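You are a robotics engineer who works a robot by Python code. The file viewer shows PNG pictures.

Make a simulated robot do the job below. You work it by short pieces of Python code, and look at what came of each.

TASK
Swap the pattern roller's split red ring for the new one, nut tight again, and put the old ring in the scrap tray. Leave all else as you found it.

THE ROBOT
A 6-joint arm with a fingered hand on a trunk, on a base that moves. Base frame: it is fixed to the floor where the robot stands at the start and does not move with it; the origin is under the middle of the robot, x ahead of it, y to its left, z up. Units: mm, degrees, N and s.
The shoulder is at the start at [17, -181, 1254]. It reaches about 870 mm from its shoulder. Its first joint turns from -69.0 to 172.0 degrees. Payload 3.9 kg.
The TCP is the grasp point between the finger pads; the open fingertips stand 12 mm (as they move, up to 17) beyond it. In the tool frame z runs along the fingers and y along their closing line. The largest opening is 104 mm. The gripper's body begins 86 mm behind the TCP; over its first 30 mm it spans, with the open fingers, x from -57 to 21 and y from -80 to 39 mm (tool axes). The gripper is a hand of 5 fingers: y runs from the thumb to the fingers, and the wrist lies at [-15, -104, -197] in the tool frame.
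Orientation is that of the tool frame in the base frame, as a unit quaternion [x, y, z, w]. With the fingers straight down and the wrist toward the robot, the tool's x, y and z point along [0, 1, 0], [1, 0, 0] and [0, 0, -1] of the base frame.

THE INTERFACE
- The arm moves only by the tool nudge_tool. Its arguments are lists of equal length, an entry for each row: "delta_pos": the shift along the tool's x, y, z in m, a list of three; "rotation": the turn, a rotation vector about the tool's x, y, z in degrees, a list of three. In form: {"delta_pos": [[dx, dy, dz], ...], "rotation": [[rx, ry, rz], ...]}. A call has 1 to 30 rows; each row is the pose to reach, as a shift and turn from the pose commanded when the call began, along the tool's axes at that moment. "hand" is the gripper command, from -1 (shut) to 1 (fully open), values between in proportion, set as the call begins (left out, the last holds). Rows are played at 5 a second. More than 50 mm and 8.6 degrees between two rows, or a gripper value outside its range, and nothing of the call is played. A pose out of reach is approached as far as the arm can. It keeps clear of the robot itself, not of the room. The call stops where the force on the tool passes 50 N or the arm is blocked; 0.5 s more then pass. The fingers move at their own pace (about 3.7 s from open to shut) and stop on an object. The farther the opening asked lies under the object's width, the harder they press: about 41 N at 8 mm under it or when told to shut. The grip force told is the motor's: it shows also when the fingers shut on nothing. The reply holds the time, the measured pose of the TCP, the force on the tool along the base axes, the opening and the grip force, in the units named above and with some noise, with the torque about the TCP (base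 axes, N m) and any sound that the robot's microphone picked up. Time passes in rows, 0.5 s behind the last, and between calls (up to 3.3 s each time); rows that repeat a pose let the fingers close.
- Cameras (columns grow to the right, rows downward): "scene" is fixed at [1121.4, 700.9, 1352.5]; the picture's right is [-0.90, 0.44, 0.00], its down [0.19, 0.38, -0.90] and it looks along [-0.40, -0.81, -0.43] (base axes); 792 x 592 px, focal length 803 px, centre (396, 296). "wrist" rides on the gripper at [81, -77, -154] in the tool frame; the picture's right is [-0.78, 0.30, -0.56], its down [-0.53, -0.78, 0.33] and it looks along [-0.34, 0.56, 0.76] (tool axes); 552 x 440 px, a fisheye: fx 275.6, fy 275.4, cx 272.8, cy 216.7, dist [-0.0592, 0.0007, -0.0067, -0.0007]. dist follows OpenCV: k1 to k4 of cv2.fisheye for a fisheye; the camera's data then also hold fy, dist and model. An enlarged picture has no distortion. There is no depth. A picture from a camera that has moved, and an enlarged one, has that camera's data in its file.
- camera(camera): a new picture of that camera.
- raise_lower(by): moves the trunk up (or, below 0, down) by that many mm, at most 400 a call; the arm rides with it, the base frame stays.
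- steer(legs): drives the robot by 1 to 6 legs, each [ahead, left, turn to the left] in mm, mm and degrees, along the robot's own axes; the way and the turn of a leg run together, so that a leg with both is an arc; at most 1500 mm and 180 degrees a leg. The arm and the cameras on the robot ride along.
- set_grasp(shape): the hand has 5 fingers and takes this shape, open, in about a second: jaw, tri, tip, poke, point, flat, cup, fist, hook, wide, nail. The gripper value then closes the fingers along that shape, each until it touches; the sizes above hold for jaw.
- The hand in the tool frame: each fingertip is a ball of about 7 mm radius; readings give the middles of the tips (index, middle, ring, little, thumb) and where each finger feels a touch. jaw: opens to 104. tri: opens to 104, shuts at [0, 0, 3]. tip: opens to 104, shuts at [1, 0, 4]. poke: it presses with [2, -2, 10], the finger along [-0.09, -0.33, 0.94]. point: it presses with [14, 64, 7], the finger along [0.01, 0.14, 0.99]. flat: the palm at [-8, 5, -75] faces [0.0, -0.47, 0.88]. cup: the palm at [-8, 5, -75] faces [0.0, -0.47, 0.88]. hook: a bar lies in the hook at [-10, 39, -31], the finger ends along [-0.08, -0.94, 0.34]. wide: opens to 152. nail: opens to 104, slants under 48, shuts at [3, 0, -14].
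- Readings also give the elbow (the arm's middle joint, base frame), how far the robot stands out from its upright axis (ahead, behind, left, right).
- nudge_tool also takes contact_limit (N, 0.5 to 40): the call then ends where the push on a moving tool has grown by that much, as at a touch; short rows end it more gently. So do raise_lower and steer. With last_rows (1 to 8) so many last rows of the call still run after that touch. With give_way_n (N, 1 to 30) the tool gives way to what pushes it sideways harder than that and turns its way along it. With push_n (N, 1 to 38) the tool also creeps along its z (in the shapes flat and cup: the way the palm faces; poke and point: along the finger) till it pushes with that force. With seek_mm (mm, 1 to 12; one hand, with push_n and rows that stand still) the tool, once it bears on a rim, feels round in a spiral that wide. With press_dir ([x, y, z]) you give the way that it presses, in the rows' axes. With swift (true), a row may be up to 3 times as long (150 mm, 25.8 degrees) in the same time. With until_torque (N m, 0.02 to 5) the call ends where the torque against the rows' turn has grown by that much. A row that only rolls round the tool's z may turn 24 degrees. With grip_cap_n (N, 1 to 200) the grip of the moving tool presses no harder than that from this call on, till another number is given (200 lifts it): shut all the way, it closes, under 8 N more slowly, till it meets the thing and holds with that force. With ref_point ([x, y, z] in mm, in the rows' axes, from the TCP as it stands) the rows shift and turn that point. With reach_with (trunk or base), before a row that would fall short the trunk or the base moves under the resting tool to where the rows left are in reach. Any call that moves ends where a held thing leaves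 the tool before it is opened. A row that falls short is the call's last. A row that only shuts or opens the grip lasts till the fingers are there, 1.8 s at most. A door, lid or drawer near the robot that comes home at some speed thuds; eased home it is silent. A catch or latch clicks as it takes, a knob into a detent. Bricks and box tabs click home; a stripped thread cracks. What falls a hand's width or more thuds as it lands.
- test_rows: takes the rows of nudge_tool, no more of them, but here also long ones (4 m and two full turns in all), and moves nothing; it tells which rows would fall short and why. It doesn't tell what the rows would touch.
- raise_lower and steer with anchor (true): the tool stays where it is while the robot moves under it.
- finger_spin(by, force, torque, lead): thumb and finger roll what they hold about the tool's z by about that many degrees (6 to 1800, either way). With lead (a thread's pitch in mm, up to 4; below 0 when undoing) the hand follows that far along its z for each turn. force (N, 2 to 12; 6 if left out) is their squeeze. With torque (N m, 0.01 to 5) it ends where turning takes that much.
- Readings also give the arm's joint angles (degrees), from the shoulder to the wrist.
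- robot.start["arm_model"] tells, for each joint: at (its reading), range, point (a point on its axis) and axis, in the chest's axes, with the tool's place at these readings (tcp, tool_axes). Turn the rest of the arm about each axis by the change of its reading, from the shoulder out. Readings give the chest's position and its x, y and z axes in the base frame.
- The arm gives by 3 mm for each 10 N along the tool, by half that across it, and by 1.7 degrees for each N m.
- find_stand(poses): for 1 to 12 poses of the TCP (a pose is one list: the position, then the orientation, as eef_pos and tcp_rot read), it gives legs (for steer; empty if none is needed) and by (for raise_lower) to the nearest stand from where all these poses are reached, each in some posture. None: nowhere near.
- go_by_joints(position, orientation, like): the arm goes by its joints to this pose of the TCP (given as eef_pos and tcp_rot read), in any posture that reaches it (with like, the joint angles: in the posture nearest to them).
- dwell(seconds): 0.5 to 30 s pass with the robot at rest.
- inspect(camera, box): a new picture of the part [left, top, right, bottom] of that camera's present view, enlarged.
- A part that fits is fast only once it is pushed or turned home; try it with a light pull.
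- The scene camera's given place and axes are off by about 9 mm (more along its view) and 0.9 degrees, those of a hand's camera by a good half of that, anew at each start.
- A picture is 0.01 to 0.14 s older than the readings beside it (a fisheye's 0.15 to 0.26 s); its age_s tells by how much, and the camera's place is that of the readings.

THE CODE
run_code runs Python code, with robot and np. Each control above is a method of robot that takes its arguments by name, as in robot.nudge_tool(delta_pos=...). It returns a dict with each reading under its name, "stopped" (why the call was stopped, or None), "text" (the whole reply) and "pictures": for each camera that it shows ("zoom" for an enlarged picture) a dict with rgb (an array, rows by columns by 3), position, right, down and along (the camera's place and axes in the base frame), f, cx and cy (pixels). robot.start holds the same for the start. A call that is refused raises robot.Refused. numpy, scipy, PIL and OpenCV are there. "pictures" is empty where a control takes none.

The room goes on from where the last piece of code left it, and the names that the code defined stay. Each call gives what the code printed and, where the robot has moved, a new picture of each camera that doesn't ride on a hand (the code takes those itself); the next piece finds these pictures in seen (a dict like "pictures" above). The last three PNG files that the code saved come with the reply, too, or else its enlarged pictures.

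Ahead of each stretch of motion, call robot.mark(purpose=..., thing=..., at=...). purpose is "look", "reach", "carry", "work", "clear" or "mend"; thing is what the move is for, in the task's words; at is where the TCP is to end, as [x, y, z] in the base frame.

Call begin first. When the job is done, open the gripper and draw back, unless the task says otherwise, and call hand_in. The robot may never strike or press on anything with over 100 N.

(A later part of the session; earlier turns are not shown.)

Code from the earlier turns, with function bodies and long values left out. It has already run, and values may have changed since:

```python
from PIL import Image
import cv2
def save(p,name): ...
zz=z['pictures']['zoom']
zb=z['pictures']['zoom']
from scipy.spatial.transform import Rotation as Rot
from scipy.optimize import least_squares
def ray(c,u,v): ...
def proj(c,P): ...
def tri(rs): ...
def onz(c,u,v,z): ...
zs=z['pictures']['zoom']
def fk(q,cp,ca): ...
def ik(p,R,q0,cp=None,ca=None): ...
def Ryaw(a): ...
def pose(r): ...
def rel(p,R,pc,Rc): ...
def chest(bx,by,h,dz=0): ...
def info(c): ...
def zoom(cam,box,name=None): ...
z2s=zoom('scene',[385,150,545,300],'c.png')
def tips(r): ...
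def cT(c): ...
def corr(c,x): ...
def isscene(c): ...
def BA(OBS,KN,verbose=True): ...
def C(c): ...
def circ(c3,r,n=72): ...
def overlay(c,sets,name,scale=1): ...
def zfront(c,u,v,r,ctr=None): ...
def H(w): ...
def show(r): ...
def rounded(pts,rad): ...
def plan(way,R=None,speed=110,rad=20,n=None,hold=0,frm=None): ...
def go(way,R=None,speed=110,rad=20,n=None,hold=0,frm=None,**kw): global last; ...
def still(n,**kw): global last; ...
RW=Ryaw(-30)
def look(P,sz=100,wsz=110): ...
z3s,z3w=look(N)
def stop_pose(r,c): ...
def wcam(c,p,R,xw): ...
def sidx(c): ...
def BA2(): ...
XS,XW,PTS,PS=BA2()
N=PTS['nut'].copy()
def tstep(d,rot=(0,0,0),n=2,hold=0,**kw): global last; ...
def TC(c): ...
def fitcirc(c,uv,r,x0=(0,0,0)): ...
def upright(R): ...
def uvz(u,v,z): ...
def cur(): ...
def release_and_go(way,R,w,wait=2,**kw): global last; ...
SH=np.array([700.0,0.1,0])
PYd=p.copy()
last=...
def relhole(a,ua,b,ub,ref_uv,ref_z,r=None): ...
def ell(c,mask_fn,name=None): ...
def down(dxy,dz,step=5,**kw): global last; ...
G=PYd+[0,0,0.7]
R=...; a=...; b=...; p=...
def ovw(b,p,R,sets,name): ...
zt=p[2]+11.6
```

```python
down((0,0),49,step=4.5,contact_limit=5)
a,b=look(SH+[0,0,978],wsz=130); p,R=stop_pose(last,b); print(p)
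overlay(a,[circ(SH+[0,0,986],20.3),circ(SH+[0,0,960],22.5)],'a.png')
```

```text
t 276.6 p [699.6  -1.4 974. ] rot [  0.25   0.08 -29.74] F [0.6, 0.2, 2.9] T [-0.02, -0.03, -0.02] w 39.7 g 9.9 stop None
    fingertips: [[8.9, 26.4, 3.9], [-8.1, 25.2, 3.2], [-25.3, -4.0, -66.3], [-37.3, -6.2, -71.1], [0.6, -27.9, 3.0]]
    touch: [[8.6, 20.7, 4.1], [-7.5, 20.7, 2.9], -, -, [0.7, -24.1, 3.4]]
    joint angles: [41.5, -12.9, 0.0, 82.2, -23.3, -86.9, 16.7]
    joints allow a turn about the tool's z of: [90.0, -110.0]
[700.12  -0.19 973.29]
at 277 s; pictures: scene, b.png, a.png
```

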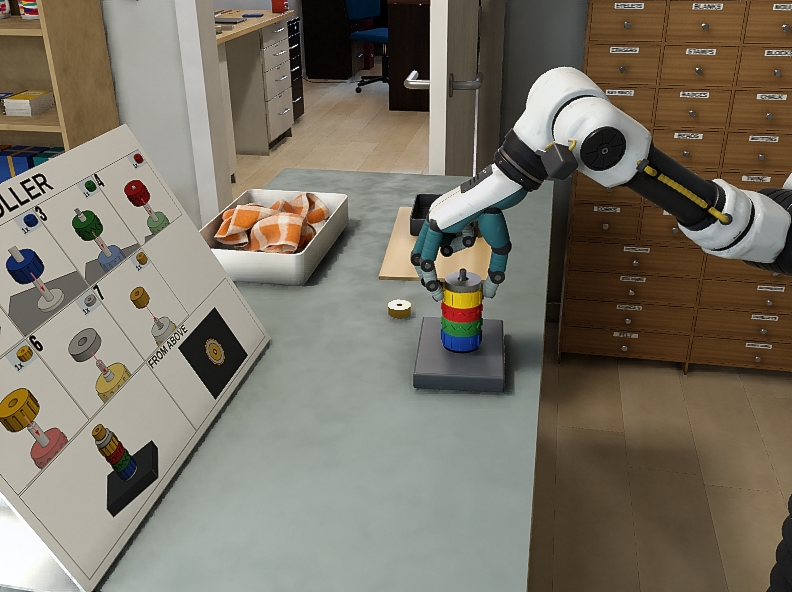

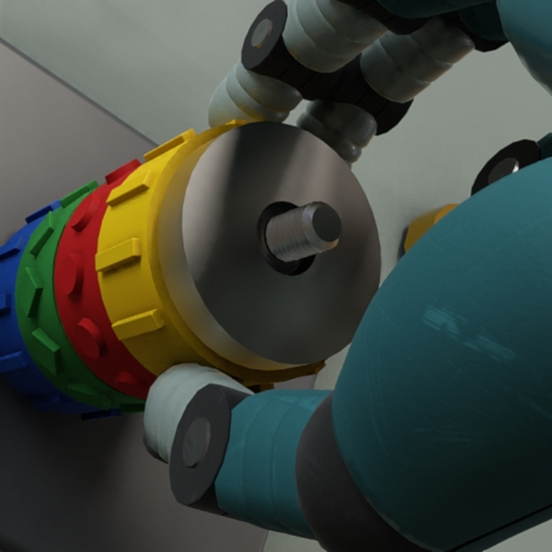

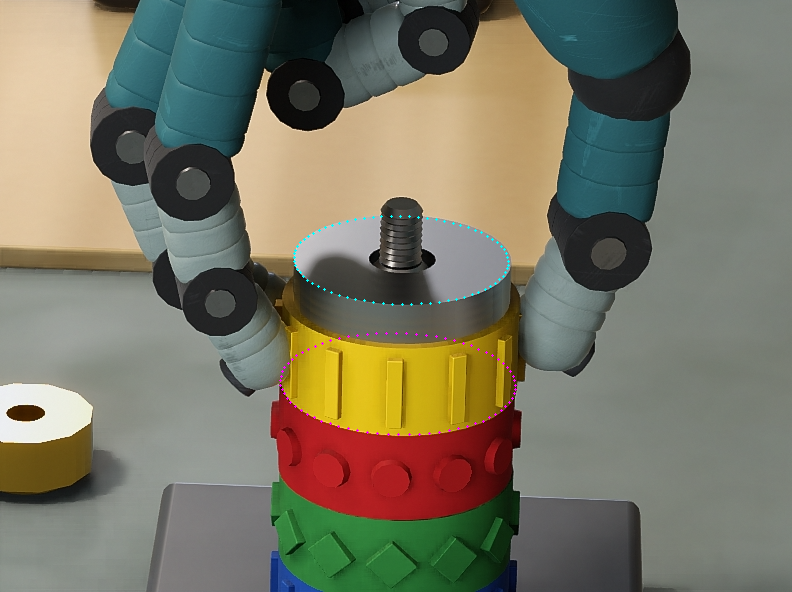

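```python
robot.mark(purpose='clear',thing='yellow ring and washer',at=[700,0,1020])
release_and_go([SH+[0,0,1022]],RW,104,wait=3,n=4)
G=np.array([710.3,-139.8,893.8])
robot.mark(purpose='reach',thing='nut',at=list(G))
last=robot.set_grasp(shape='tip'); show(last)
p,R=cur()
go([[G[0],G[1],1024],G],RW,n=13,rad=75,hold=1,frm=(p,R),hand=H(46))
a,b=look(G,wsz=110); p,R=stop_pose(last,b); print(p,R.T@(G-p))
```

```text
t 280.2 p [ 699.9   -0.1 1018.5] rot [  0.25   0.25 -30.25] F [-0.4, -1.1, 0.8] T [0.01, -0.01, 0.0] w 102.5 g 0.0 stop None
    fingertips: [[7.9, 54.7, 4.5], [-8.9, 58.2, 3.9], [-25.4, -6.8, -55.4], [-37.0, -8.0, -61.9], [0.2, -60.0, 1.7]]
    joint angles: [46.0, -13.3, 0.0, 83.6, -23.8, -93.0, 15.7]
    joints allow a turn about the tool's z of: [90.0, -110.0]
t 281.1 p [ 699.9   -0.2 1018.4] rot [  0.25   0.25 -30.25] F [-0.6, -0.9, 1.1] T [-0.05, 0.0, 0.01] w 97.2 g 0.0 stop None
    fingertips: [[0.9, 59.2, 2.2], [-8.0, -4.2, -43.5], [-25.4, -6.8, -55.4], [-37.0, -8.0, -61.9], [0.2, -60.0, 1.7]]
    joint angles: [46.0, -13.3, 0.0, 83.6, -23.8, -93.0, 15.7]
t 284.2 p [ 710.8 -139.5  895.6] rot [ -0.33   0.16 -30.15] F [0.6, 0.3, 0.3] T [0.03, -0.03, 0.01] w 46.5 g 0.1 stop None
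    fingertips: [[0.7, 30.2, 3.6], [-8.9, -4.7, -47.0], [-25.4, -6.8, -55.4], [-37.0, -8.0, -61.9], [-0.1, -31.2, 2.2]]
    joint angles: [43.7, 4.9, 0.0, 64.0, -6.6, -70.5, 16.1]
    joints allow a turn about the tool's z of: [60.0, -60.0]
[ 710.74 -140.16  895.8 ] [ 0.1  -0.56  2.  ]
at 284 s; pictures: scene, a.png, b.png
```

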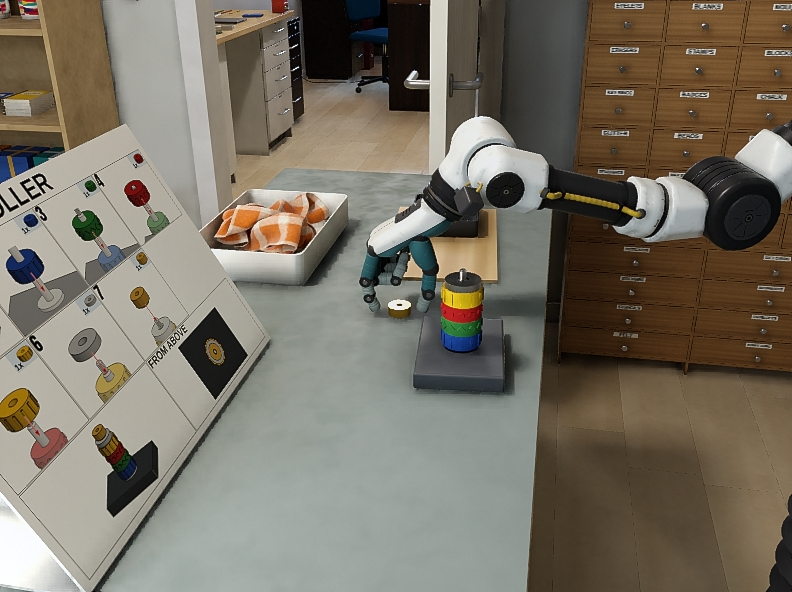

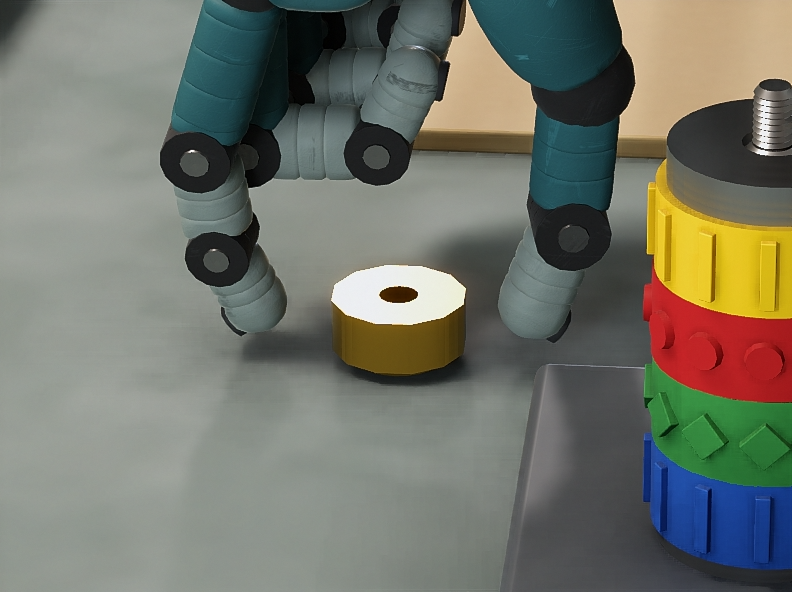

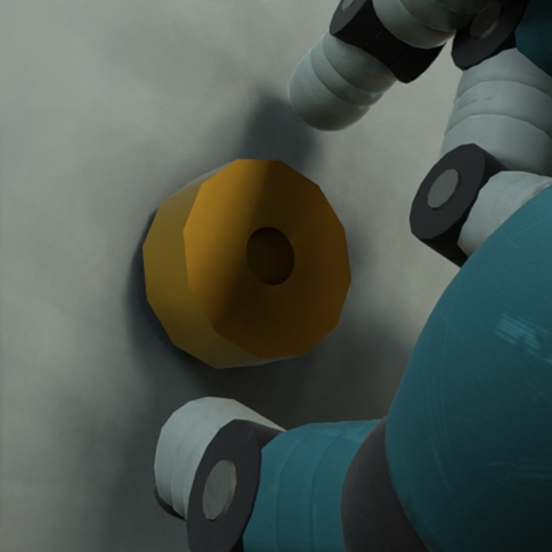

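```python
P,e=tri([ray(C(a),398.5,294.5),ray(wcam(b,p,R,XW),270,256)]); print(P,e,R.T@(P-p))
print([onz(TC(b),270,256,zt) for zt in (0,1,2)])
print(proj(C(a),p+np.array(last['fingertips'])[[0,4]]@R.T))
```

```text
[ 711.15 -137.6   895.59] [np.float64(0.8666854946243918), np.float64(0.8666854946244655)] [ 2.42 -0.93  0.2 ]
[array([ 2.92, -1.97,  0.  ]), array([ 2.4 , -1.49,  1.  ]), array([ 1.87, -1.01,  2.  ])]
[[262.24 304.18]
 [539.37 302.43]]
at 284 s; pictures: none, as the robot has not moved
```

```python
tstep([2.2,-1.1,2.0],n=1,hold=5,hand=-1.0,grip_cap_n=7)
a,b=look(G,wsz=110); p,R=stop_pose(last,b); print(p)
```

```text
t 285.9 p [ 711.3 -139.2  894. ] rot [ -0.33   0.16 -30.15] F [0.3, 0.8, 0.5] T [-0.01, 0.01, -0.02] w 23.8 g 7.4 stop None
    mean force: [0.02, 0.29, 0.18]
    fingertips: [[0.4, 19.3, 4.2], [-9.7, -4.5, -51.0], [-25.0, -6.8, -59.4], [-36.0, -8.0, -65.1], [-0.3, -21.2, 3.3]]
    touch: [[-0.9, 14.0, 3.8], -, -, -, [-0.2, -15.4, 2.4]]
    joint angles: [43.4, 4.6, 0.0, 64.0, -7.0, -70.2, 16.3]
    joints allow a turn about the tool's z of: [60.0, -70.0]
[ 711.   -139.    893.59]
at 286 s; pictures: scene, a.png, b.png
```

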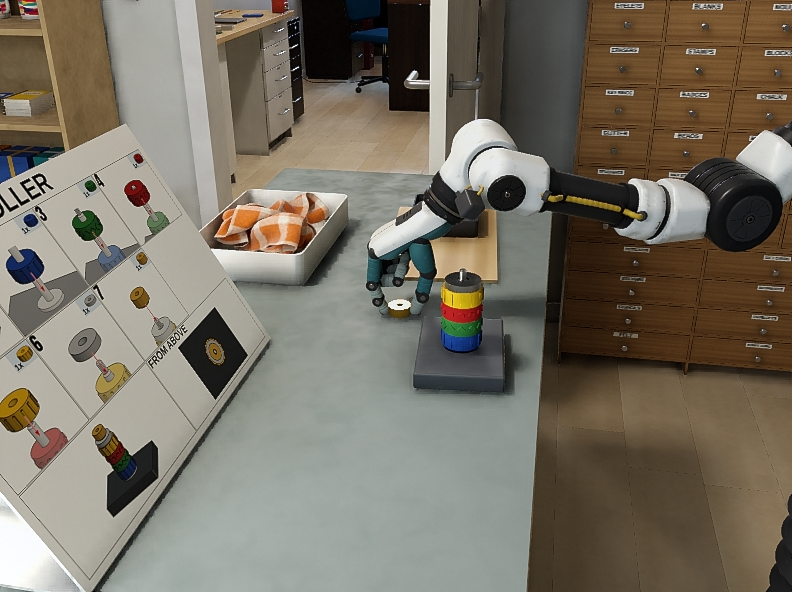

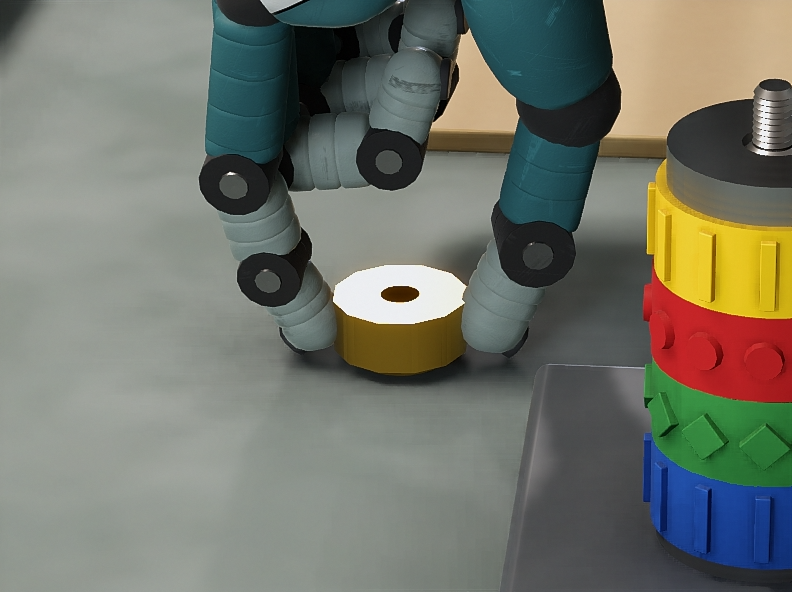

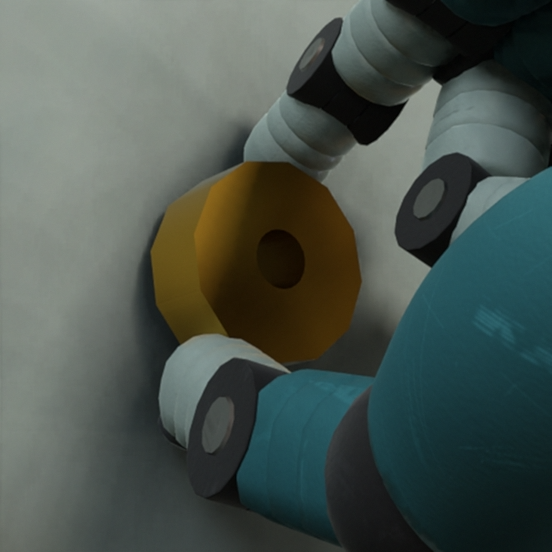

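```python
RN=Ryaw(15)
robot.mark(purpose='carry',thing='nut',at=[700,0,1006])
go([[p[0],p[1],1034],SH+[0,0,1034],SH+[0,0,1017]],RN,n=16,rad=[65,14],hold=1,frm=(p,R))
a,b=look(SH+[0,0,1005],wsz=100); p,R=stop_pose(last,b); print(p)
zt=p[2]+1.2
ovw(b,p,R,[circ(SH+[0,0,986],20.3),circ(SH+[0,0,zt],15),circ(SH+[0,0,zt],4.3,24)],'b.png')
overlay(a,[circ(SH+[0,0,zt],15),circ(SH+[0,0,zt-12],15),circ(SH+[0,0,997.5],3,24)],'a.png')
```

```text
t 289.5 p [ 700.4    0.5 1016.4] rot [ 0.    0.   15.02] F [0.2, -0.3, -1.0] T [-0.01, 0.01, -0.03] w 24.7 g 6.9 stop None
    fingertips: [[0.4, 19.3, 4.2], [-9.1, -1.8, -59.2], [-24.2, -4.4, -66.3], [-37.2, -4.9, -71.4], [-0.3, -21.2, 3.3]]
    touch: [[0.3, 13.9, 3.9], -, -, -, [0.0, -14.8, 3.0]]
    joint angles: [47.3, -1.9, 0.0, 86.9, 14.0, -98.4, -19.8]
    joints allow a turn about the tool's z of: [140.0, -70.0]
[ 699.02    0.57 1016.27]
at 290 s; pictures: scene, b.png, a.png
```

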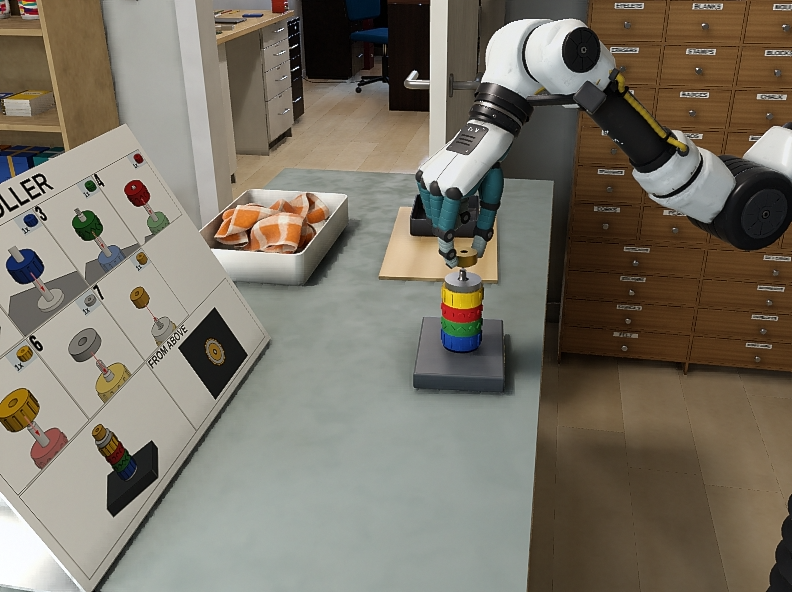

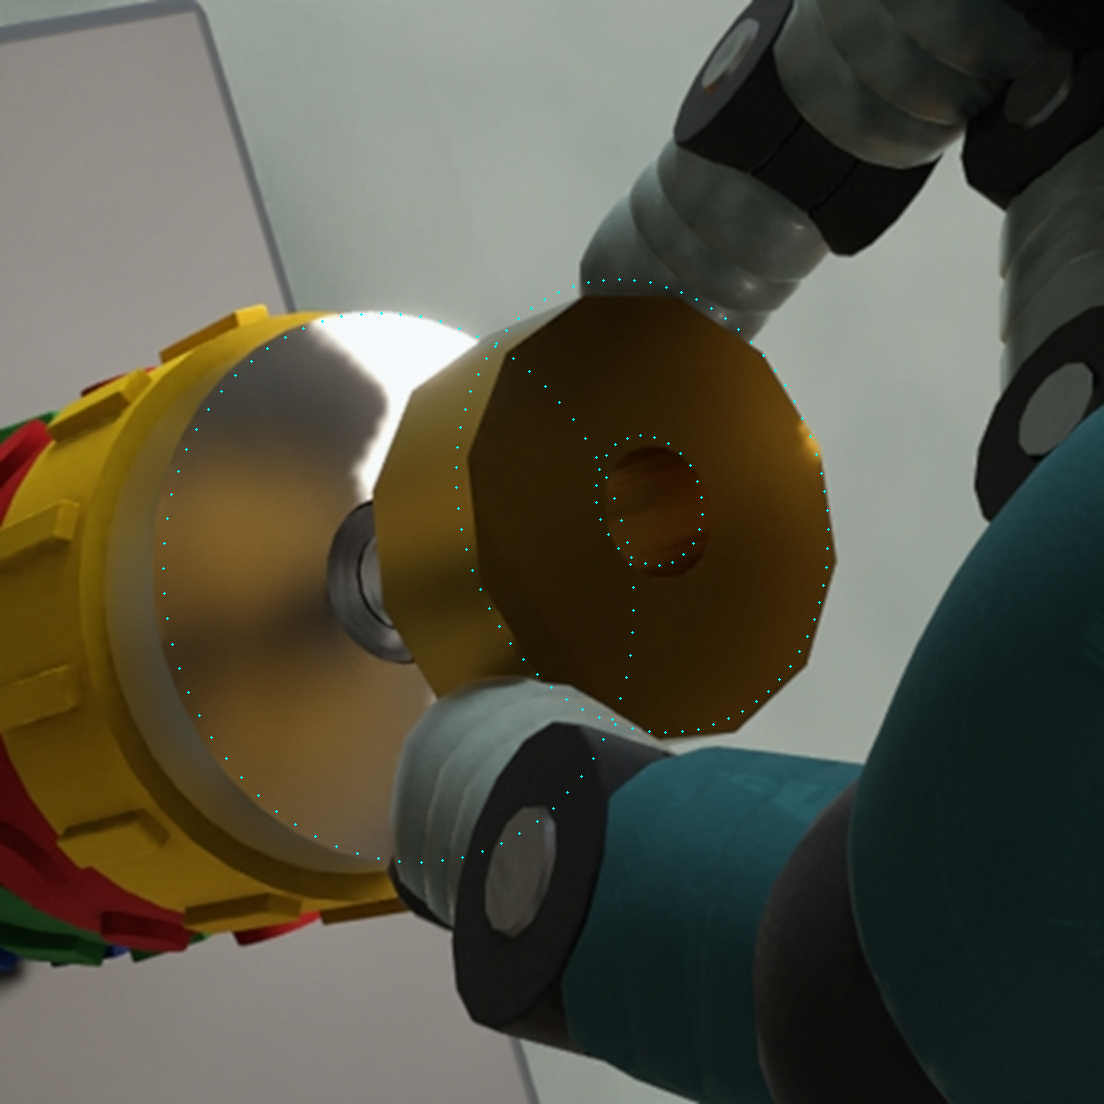

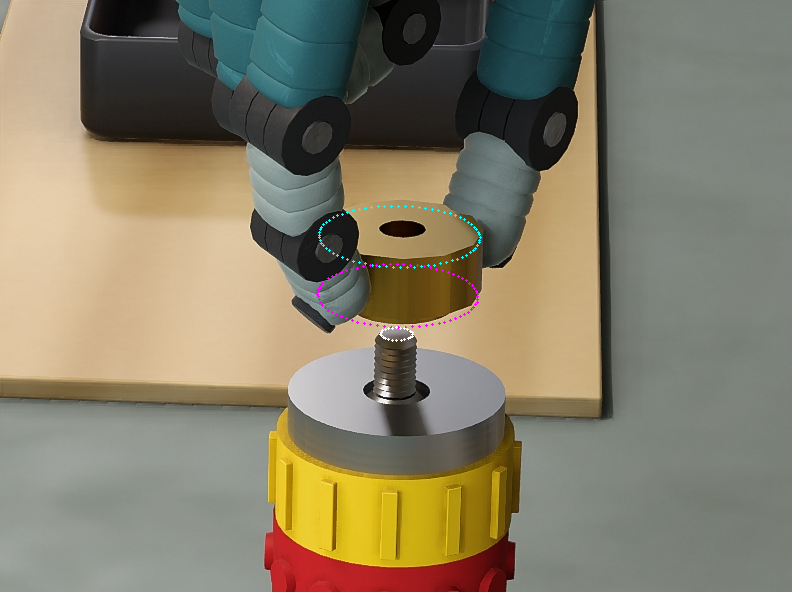

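```python
cw=wcam(b,p,R,XW)
vs=np.array([(582,296),(677,296),(763,357),(821,456),(836,562),(806,666),(737,731),(np.nan,np.nan),(np.nan,np.nan),(486,582),(469,463),(505,357)])/2
print(proj(cw,SH+[0,0,986])*2)
def fitnut(cw,vs,a,ua,z0):
    best=None
    for sg in (1,-1):
      for ph in (0,90,180,270):
        def f(x):
            an=np.radians(x[5]+sg*30*np.arange(12)); Q=np.stack([np.cos(an),np.sin(an),0*an],1)*x[6]
            Q=Q@Rot.from_rotvec(np.radians([x[3],x[4],0])).as_matrix().T+x[:3]
            r=(proj(cw,Q)-vs).ravel(); return np.r_[r[np.isfinite(r)],3*(proj(C(a),x[:3])[0]-ua)]
        s=least_squares(f,[700,0,z0,0,0,ph,15])
        if best is None or s.cost<best.cost: best=s
    return best.x,best.cost
print(fitnut(cw,vs,a,(402,228.5),1018))
o,d=ray(cw,*(proj(cw,SH+[0,0,986])[0]-[3,0.5])); Pr=SH+[0,0,986]; sh=(Pr-o)-d*((Pr-o)@d); cw2=dict(cw); cw2['position']=cw['position']+sh
print(sh,fitnut(cw2,vs,a,(402,228.5),1018))
zoom('scene',[440,240,490,285],'a.png')
```

```text
[[410.09 577.99]]
(array([ 699.06,   -0.55, 1018.59,    0.39,    0.06,  239.69,  -14.9 ]), np.float64(14.388376184555165))
[ 0.18 -0.36  0.21] (array([ 699.16,   -0.82, 1018.72,    0.3 ,   -0.39,   59.61,   14.87]), np.float64(40.86667512718913))
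at 290 s; pictures: a.png
```

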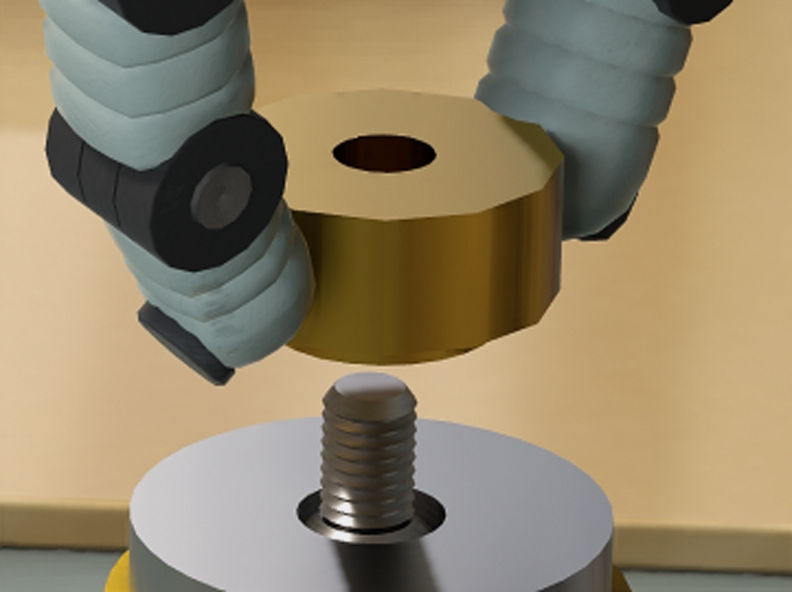

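```python
dd=R.T@np.array([0.6,0.6,0])
down(dd[:2],15,step=2,contact_limit=3)
a,b=look(SH+[0,0,1005],wsz=100); p,R=stop_pose(last,b); print(p)
overlay(a,[circ(SH+[0,0,1006.5],15)],'a.png')
```

```text
t 292.1 p [ 699.7    0.9 1004.6] rot [ 0.    0.   15.02] F [-0.4, -0.8, 0.1] T [-0.03, 0.02, -0.04] w 25.2 g 6.9 stop stopped in row 8: the force on the tool changed by as much as was asked; the commanded pose now lies on the row's line, as far along as the tool got
    fingertips: [[0.4, 19.3, 4.2], [-9.1, -1.8, -59.2], [-24.2, -4.4, -66.3], [-37.2, -4.9, -71.4], [0.1, -19.9, 3.2]]
    touch: [[-0.5, 14.7, 4.6], -, -, -, [-0.1, -14.7, 2.4]]
    joint angles: [46.3, -2.0, 0.0, 86.2, 13.9, -96.7, -20.2]
    joints allow a turn about the tool's z of: [130.0, -70.0]
    stopped in row 8: the force on the tool changed by as much as was asked; the commanded pose now lies on the row's line, as far along as the tool got
[ 699.47    1.01 1004.95]
at 292 s; pictures: scene, b.png, a.png
```

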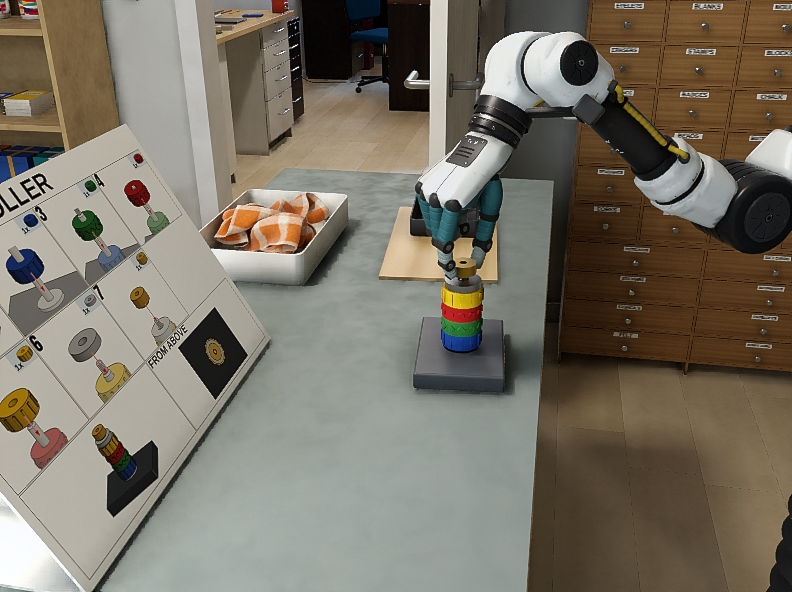

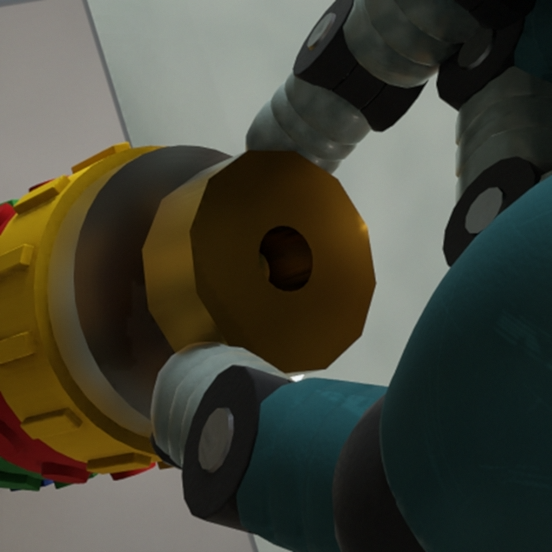

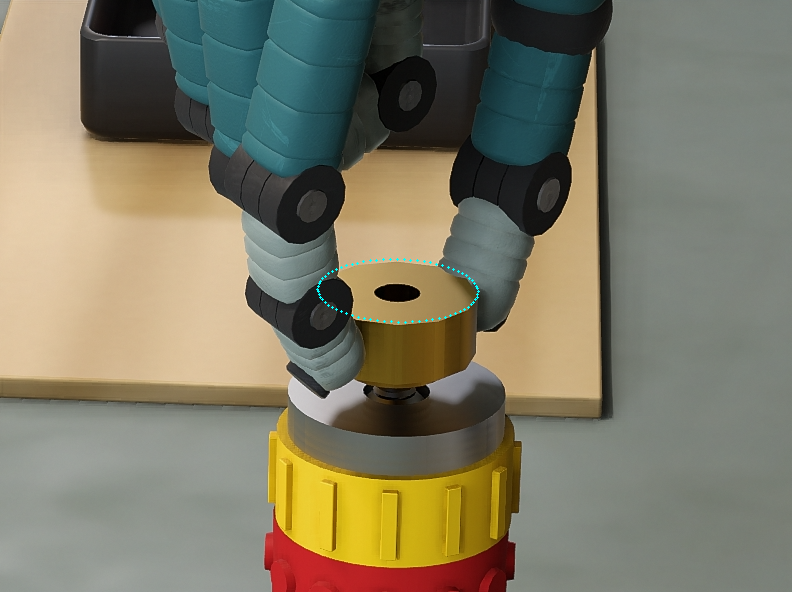

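```python
robot.mark(purpose='work',thing='nut',at=[700,0,999.5])
last=robot.finger_spin(by=1800,force=8,lead=1.25,torque=0.15); show(last)
a,b=look(SH+[0,0,1005],wsz=100); p,R=stop_pose(last,b); print(p,R[:,2]*57.3)
tot=last['fingers rolled']
overlay(a,[circ(SH+[0,0,1006.3-tot/360*1.25],15)],'a.png')
```

```text
t 364.0 p [700.    1.3 998.7] rot [  0.57  -0.25 -31.28] F [-0.5, 0.0, 0.0] T [0.0, 0.01, 0.01] w 33.1 g 0.0 stop the twist at the wrist rose to the torque asked for
    mean force: [0.37, 0.79, -0.1]
    fingertips: [[-0.2, 23.9, 3.6], [-8.8, -3.4, -51.4], [-24.7, -6.6, -58.3], [-35.9, -7.6, -63.9], [1.2, -23.9, 2.8]]
    joint angles: [43.7, -13.7, 0.0, 83.1, -24.7, -89.9, 17.5]
    fingers rolled: 1194.0
    strokes: 31
    stopped: the twist at the wrist rose to the torque asked for
[700.34   1.85 998.8 ] [  0.45   0.48 -57.3 ]
at 364 s; pictures: scene, b.png, a.png
```

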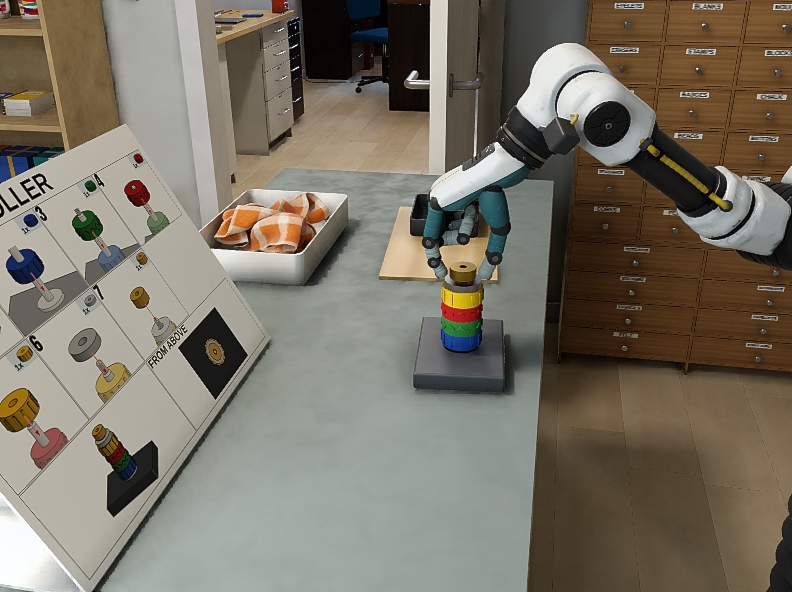

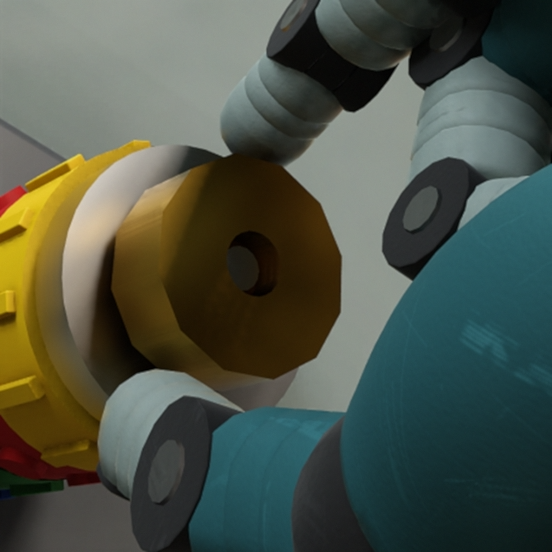

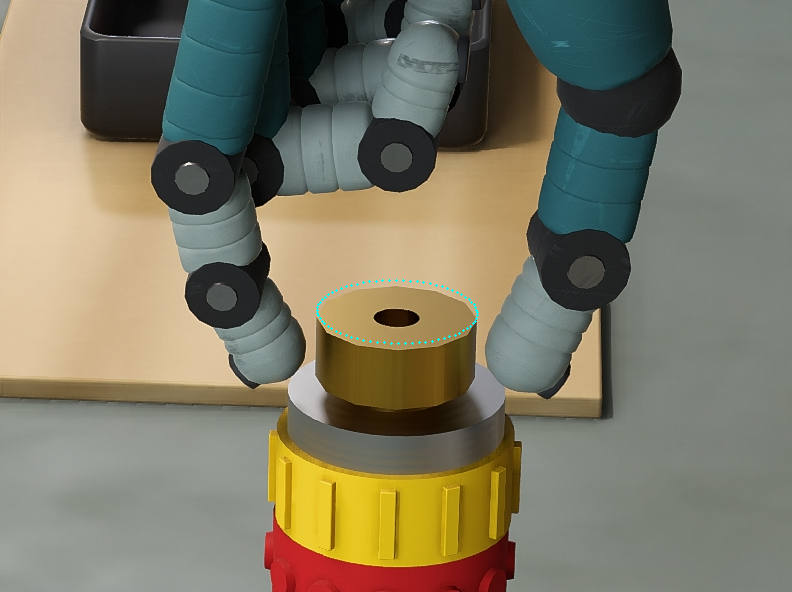

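```python
zs2=zoom('scene',[425,255,500,355])
def holec(z):
    im=np.asarray(z['rgb']).astype(float)[50:88,368:432,1]
    bg=np.median(np.r_[im[:3].ravel(),im[-3:].ravel()]); w=np.clip((bg*0.85-im)/(bg*0.3),0,1)
    yy,xx=np.mgrid[50:88,368:432]; return (w*xx).sum()/w.sum(),(w*yy).sum()/w.sum(),w.sum()
print(holec(zs),holec(zs2))
A_=np.asarray(zs['rgb'])[20:240,280:520];B_=np.asarray(zs2['rgb'])[20:240,280:520]
Image.fromarray(cv2.resize(np.hstack([A_,B_]).astype(np.uint8),None,fx=3,fy=3,interpolation=cv2.INTER_CUBIC)).save('a.png')
def phase(cw,vs,hole):
    c=onz(cw,*hole,1000.9); out=[]
    for v in vs:
        q=onz(cw,*v,1000.9)-c; out.append(np.degrees(np.arctan2(q[1],q[0])))
    return (np.array(out)+15)%30-15
print(phase(wcam(z3w,*PS[3],XW),np.array([(556,329),(637,358),(706,432),(738,529),(730,627),(682,705),(601,737),(510,713),(437,637)])/2,(575.5/2,528/2)))
print(phase(wcam(b,p,R,XW),[(281,165),(321,203),(341,258),(340,312),(317,357),(276,379),(225,371),(183,333)],(253.5,263.5)))
print([onz(TC(b),253.5,263.5,zt) for zt in (-3,-2,-1)])
```

```text
(np.float64(398.97869398634015), np.float64(68.37828419123771), np.float64(662.5827814569536)) (np.float64(399.10689243929016), np.float64(68.67470304799896), np.float64(666.2054794520548))
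[-3.19 -2.39 -3.27 -2.56 -1.63 -1.23 -1.5  -1.98 -1.74]
[ 0.72 -0.03 -0.69  0.37  1.16  2.12  1.52  2.28]
[array([-0.99,  0.08, -3.  ]), array([-1.55,  0.58, -2.  ]), array([-2.11,  1.09, -1.  ])]
at 364 s; pictures: a.png
```

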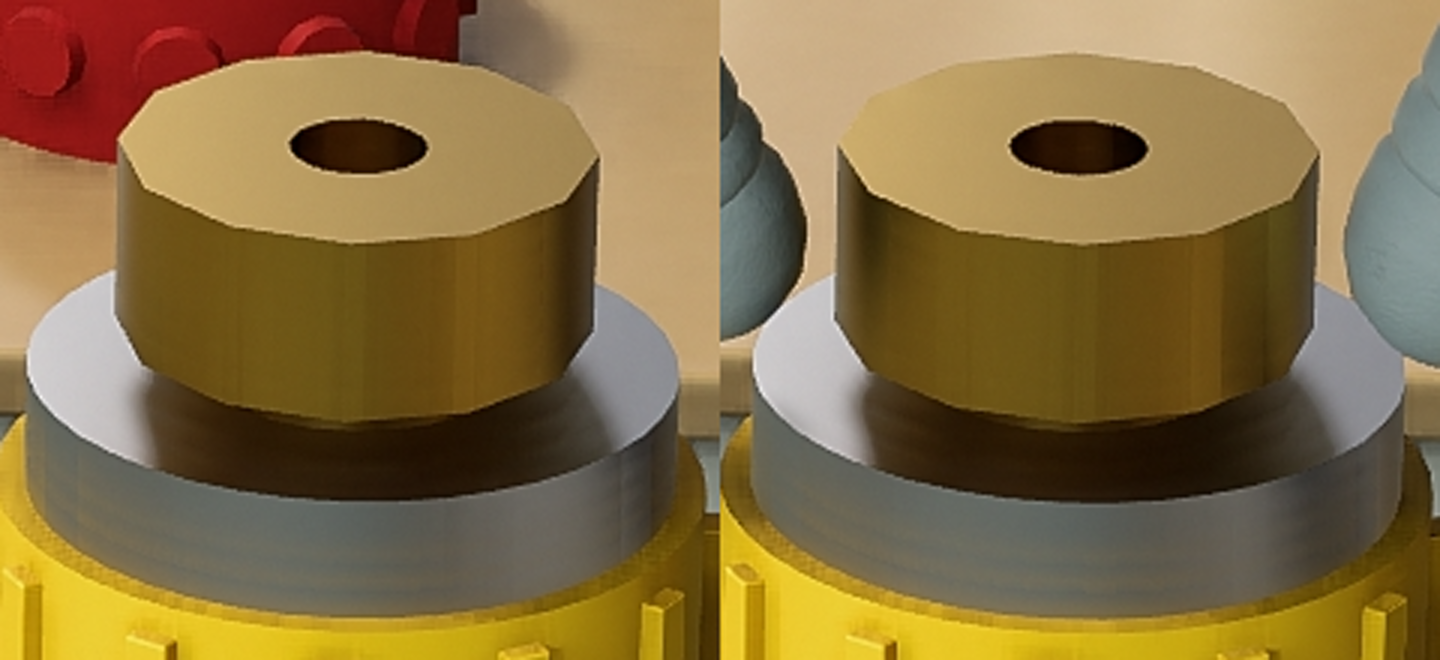

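```python
def holec2(z):
    u,v=proj(C(z),N)[0]; s=z['f']/4754; x0,x1,y0,y1=int(u-32*s),int(u+33*s),int(v-18*s),int(v+20*s)
    im=np.asarray(z['rgb']).astype(float)[y0:y1,x0:x1,1]
    bg=np.median(np.r_[im[:2].ravel(),im[-2:].ravel()]); w=np.clip((bg*0.9-im)/(bg*0.35),0,1)
    yy,xx=np.mgrid[y0:y1,x0:x1]; uu,vv=(w*xx).sum()/w.sum(),(w*yy).sum()/w.sum()
    o,d=ray(C(z),uu,vv); t=((N[:2]-o[:2])@d[:2])/(d[:2]@d[:2]); return round((o+t*d)[2],3)
print('before',[holec2(z) for z in (zs,zz,zb,z2s,z3s)])
print('now',[holec2(zoom('scene',bx)) for bx in ([425,255,500,355],[400,235,530,400],[375,180,507,290],[385,150,545,300],[396,215,528,315])])
zoom('scene',[400,235,530,400],'a.png')
```

```text
before [np.float64(1000.903), np.float64(1000.99), np.float64(1000.926), np.float64(1000.985), np.float64(1000.903)]
now [np.float64(1000.841), np.float64(1000.93), np.float64(1000.843), np.float64(1000.852), np.float64(1000.835)]
at 364 s; pictures: a.png
```

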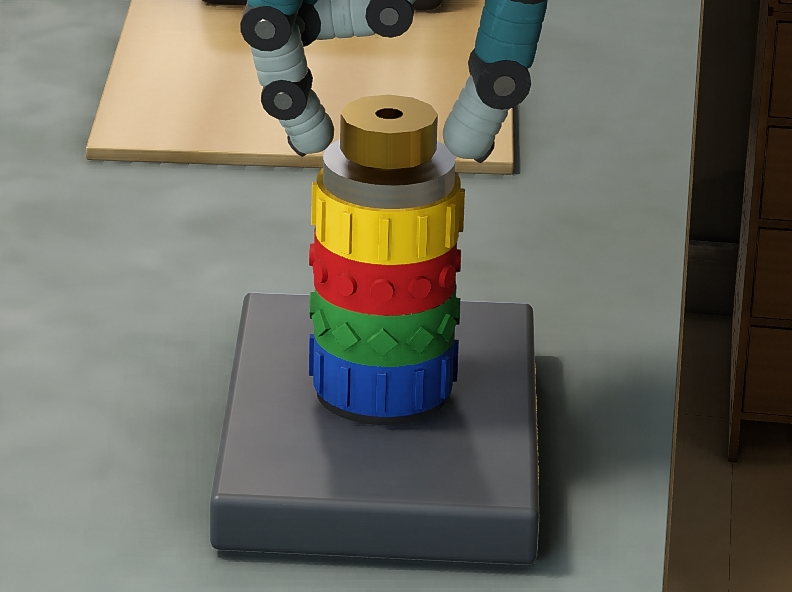

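```python
robot.mark(purpose='work',thing='nut',at=[700,0,999.5])
tstep([-1.3,0.2,-0.7],rot=upright(R),n=1,hold=3,hand=-1.0,grip_cap_n=20)
tstep([0,0,0.12],rot=(0,0,35),n=14,until_torque=0.28)
a,b=look(SH+[0,0,1005],wsz=100); p,R=stop_pose(last,b); print(p)
print('now',[holec2(zoom('scene',bx)) for bx in ([425,255,500,355],[400,235,530,400],[375,180,507,290],[385,150,545,300],[396,215,528,315])])
```

```text
t 365.3 p [700.    1.6 998.5] rot [  0.    -0.16 -31.08] F [2.7, 2.3, -0.2] T [0.02, 0.01, 0.01] w 23.4 g 20.0 stop None
    mean force: [1.83, 1.79, -0.08]
    fingertips: [[-0.5, 19.3, 3.8], [-8.4, -4.1, -53.4], [-25.5, -7.7, -61.9], [-35.4, -7.8, -68.0], [-0.1, -18.4, 2.9]]
    touch: [[-1.1, 15.2, 3.9], -, -, -, [-1.6, -14.0, 3.0]]
    joint angles: [43.8, -13.8, 0.0, 83.0, -25.1, -90.0, 17.1]
    joints allow a turn about the tool's z of: [90.0, -120.0]
t 369.2 p [701.3  -0.4 998.9] rot [ -0.26  -0.26 -65.51] F [0.0, -1.2, -0.1] T [-0.01, 0.01, 0.3] w 23.1 g 20.4 stop None
    fingertips: [[0.5, 17.8, 2.6], [-7.4, -2.2, -59.1], [-24.8, -3.9, -65.3], [-36.9, -5.9, -70.2], [-0.9, -18.7, 2.7]]
    touch: [[-1.0, 15.1, 2.9], -, -, -, [0.1, -14.8, 3.3]]
    joint angles: [48.7, -17.6, 0.0, 68.3, -45.3, -94.6, 51.7]
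    joints allow a turn about the tool's z of: [50.0, -150.0]
[701.07   0.76 998.53]
now [np.float64(1000.703), np.float64(1000.794), np.float64(1000.722), np.float64(1000.75), np.float64(1000.694)]
at 369 s; pictures: scene, a.png, b.png
```

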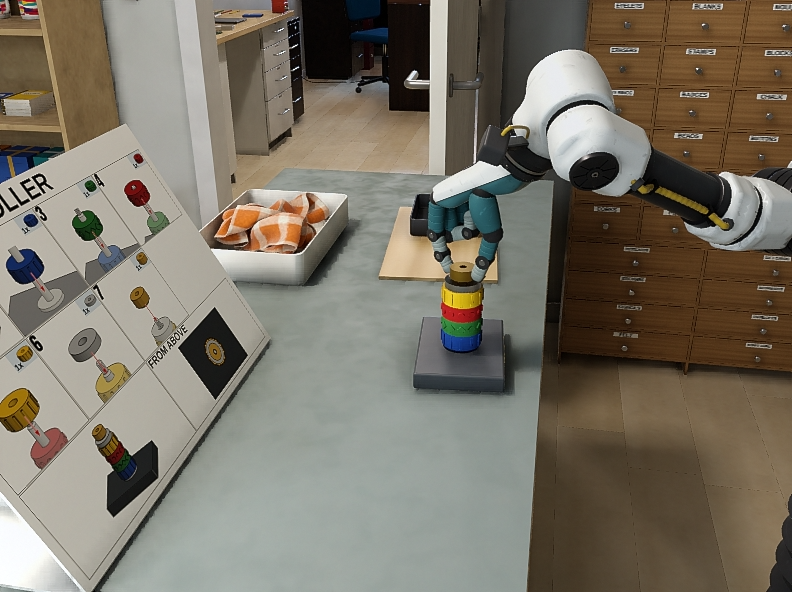

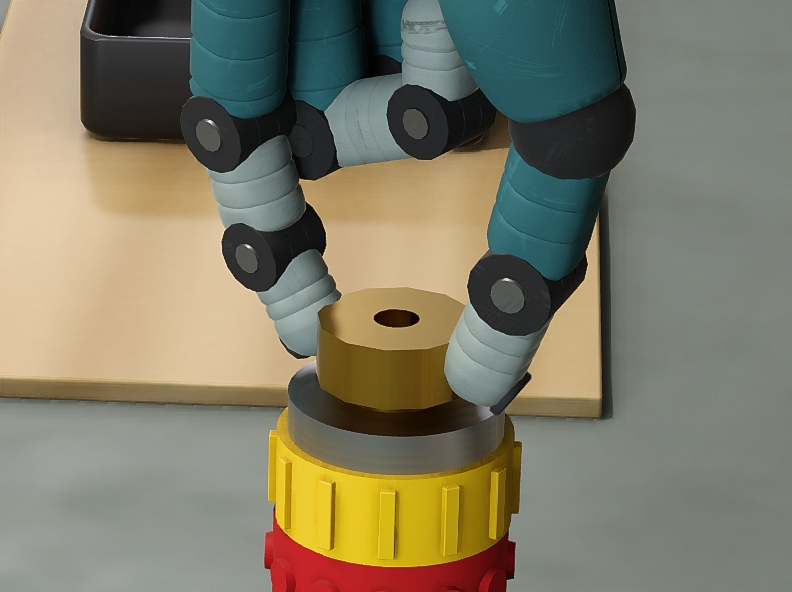

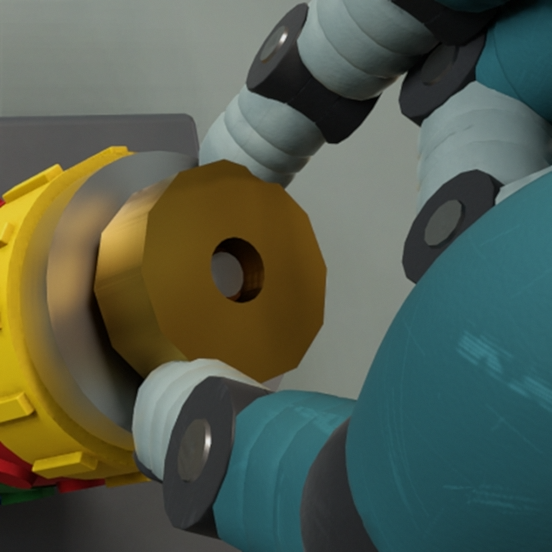

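```python
E=np.array([620,-40,1085.])
robot.mark(purpose='clear',thing='nut',at=list(E))
release_and_go([p+[0,0,75],E],Ryaw(-45),104,wait=3,n=10,rad=40)
zoom('scene',[400,235,530,400],'a.png'); zoom('scene',[375,180,507,290],'b.png')
save(robot.camera(camera='wrist')['pictures']['wrist'],'c.png')
print('now',[holec2(zoom('scene',bx)) for bx in ([425,255,500,355],[396,215,528,315])])
```

```text
t 374.1 p [ 617.6  -39.2 1086. ] rot [  0.     0.17 -45.8 ] F [-0.4, 0.1, 0.1] T [0.02, 0.0, 0.0] w 90.9 g 0.1 stop None
    fingertips: [[0.3, 57.5, 1.5], [-8.4, -4.4, -48.1], [-25.6, -7.8, -55.4], [-36.7, -7.7, -61.9], [0.4, -59.0, 1.3]]
    joint angles: [46.6, -11.2, 0.0, 99.1, -32.7, -110.0, 18.7]
    joints allow a turn about the tool's z of: [40.0, -80.0]
now [np.float64(1000.826), np.float64(1000.825)]
at 375 s; pictures: scene, a.png, b.png, c.png
```

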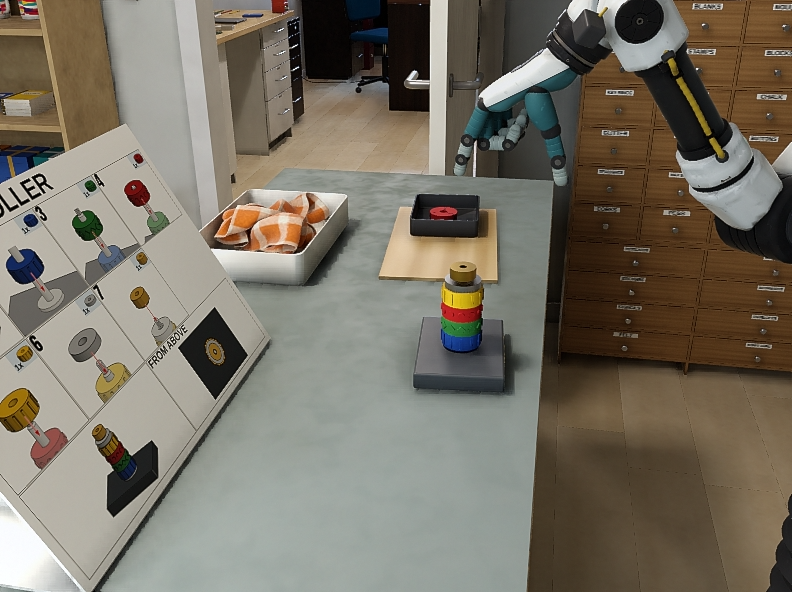

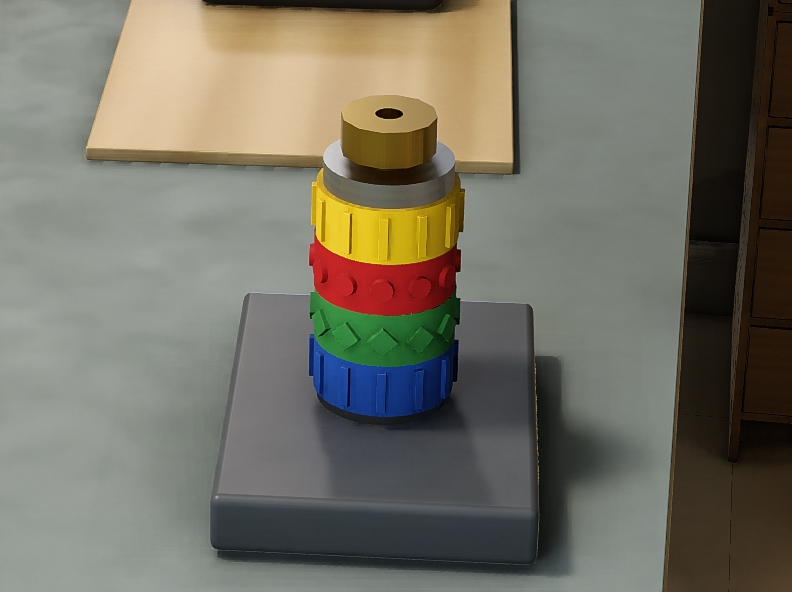

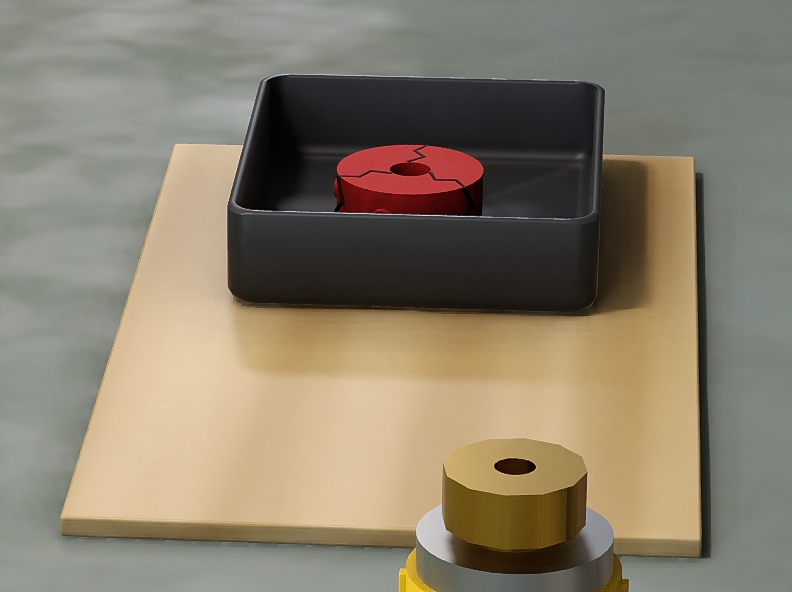

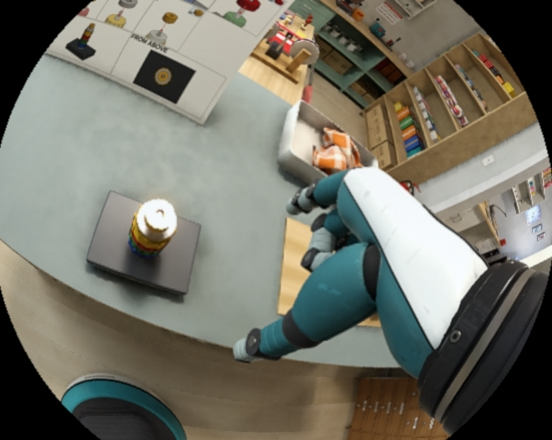

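Request:
hand_in()

```text
Handed in.
```

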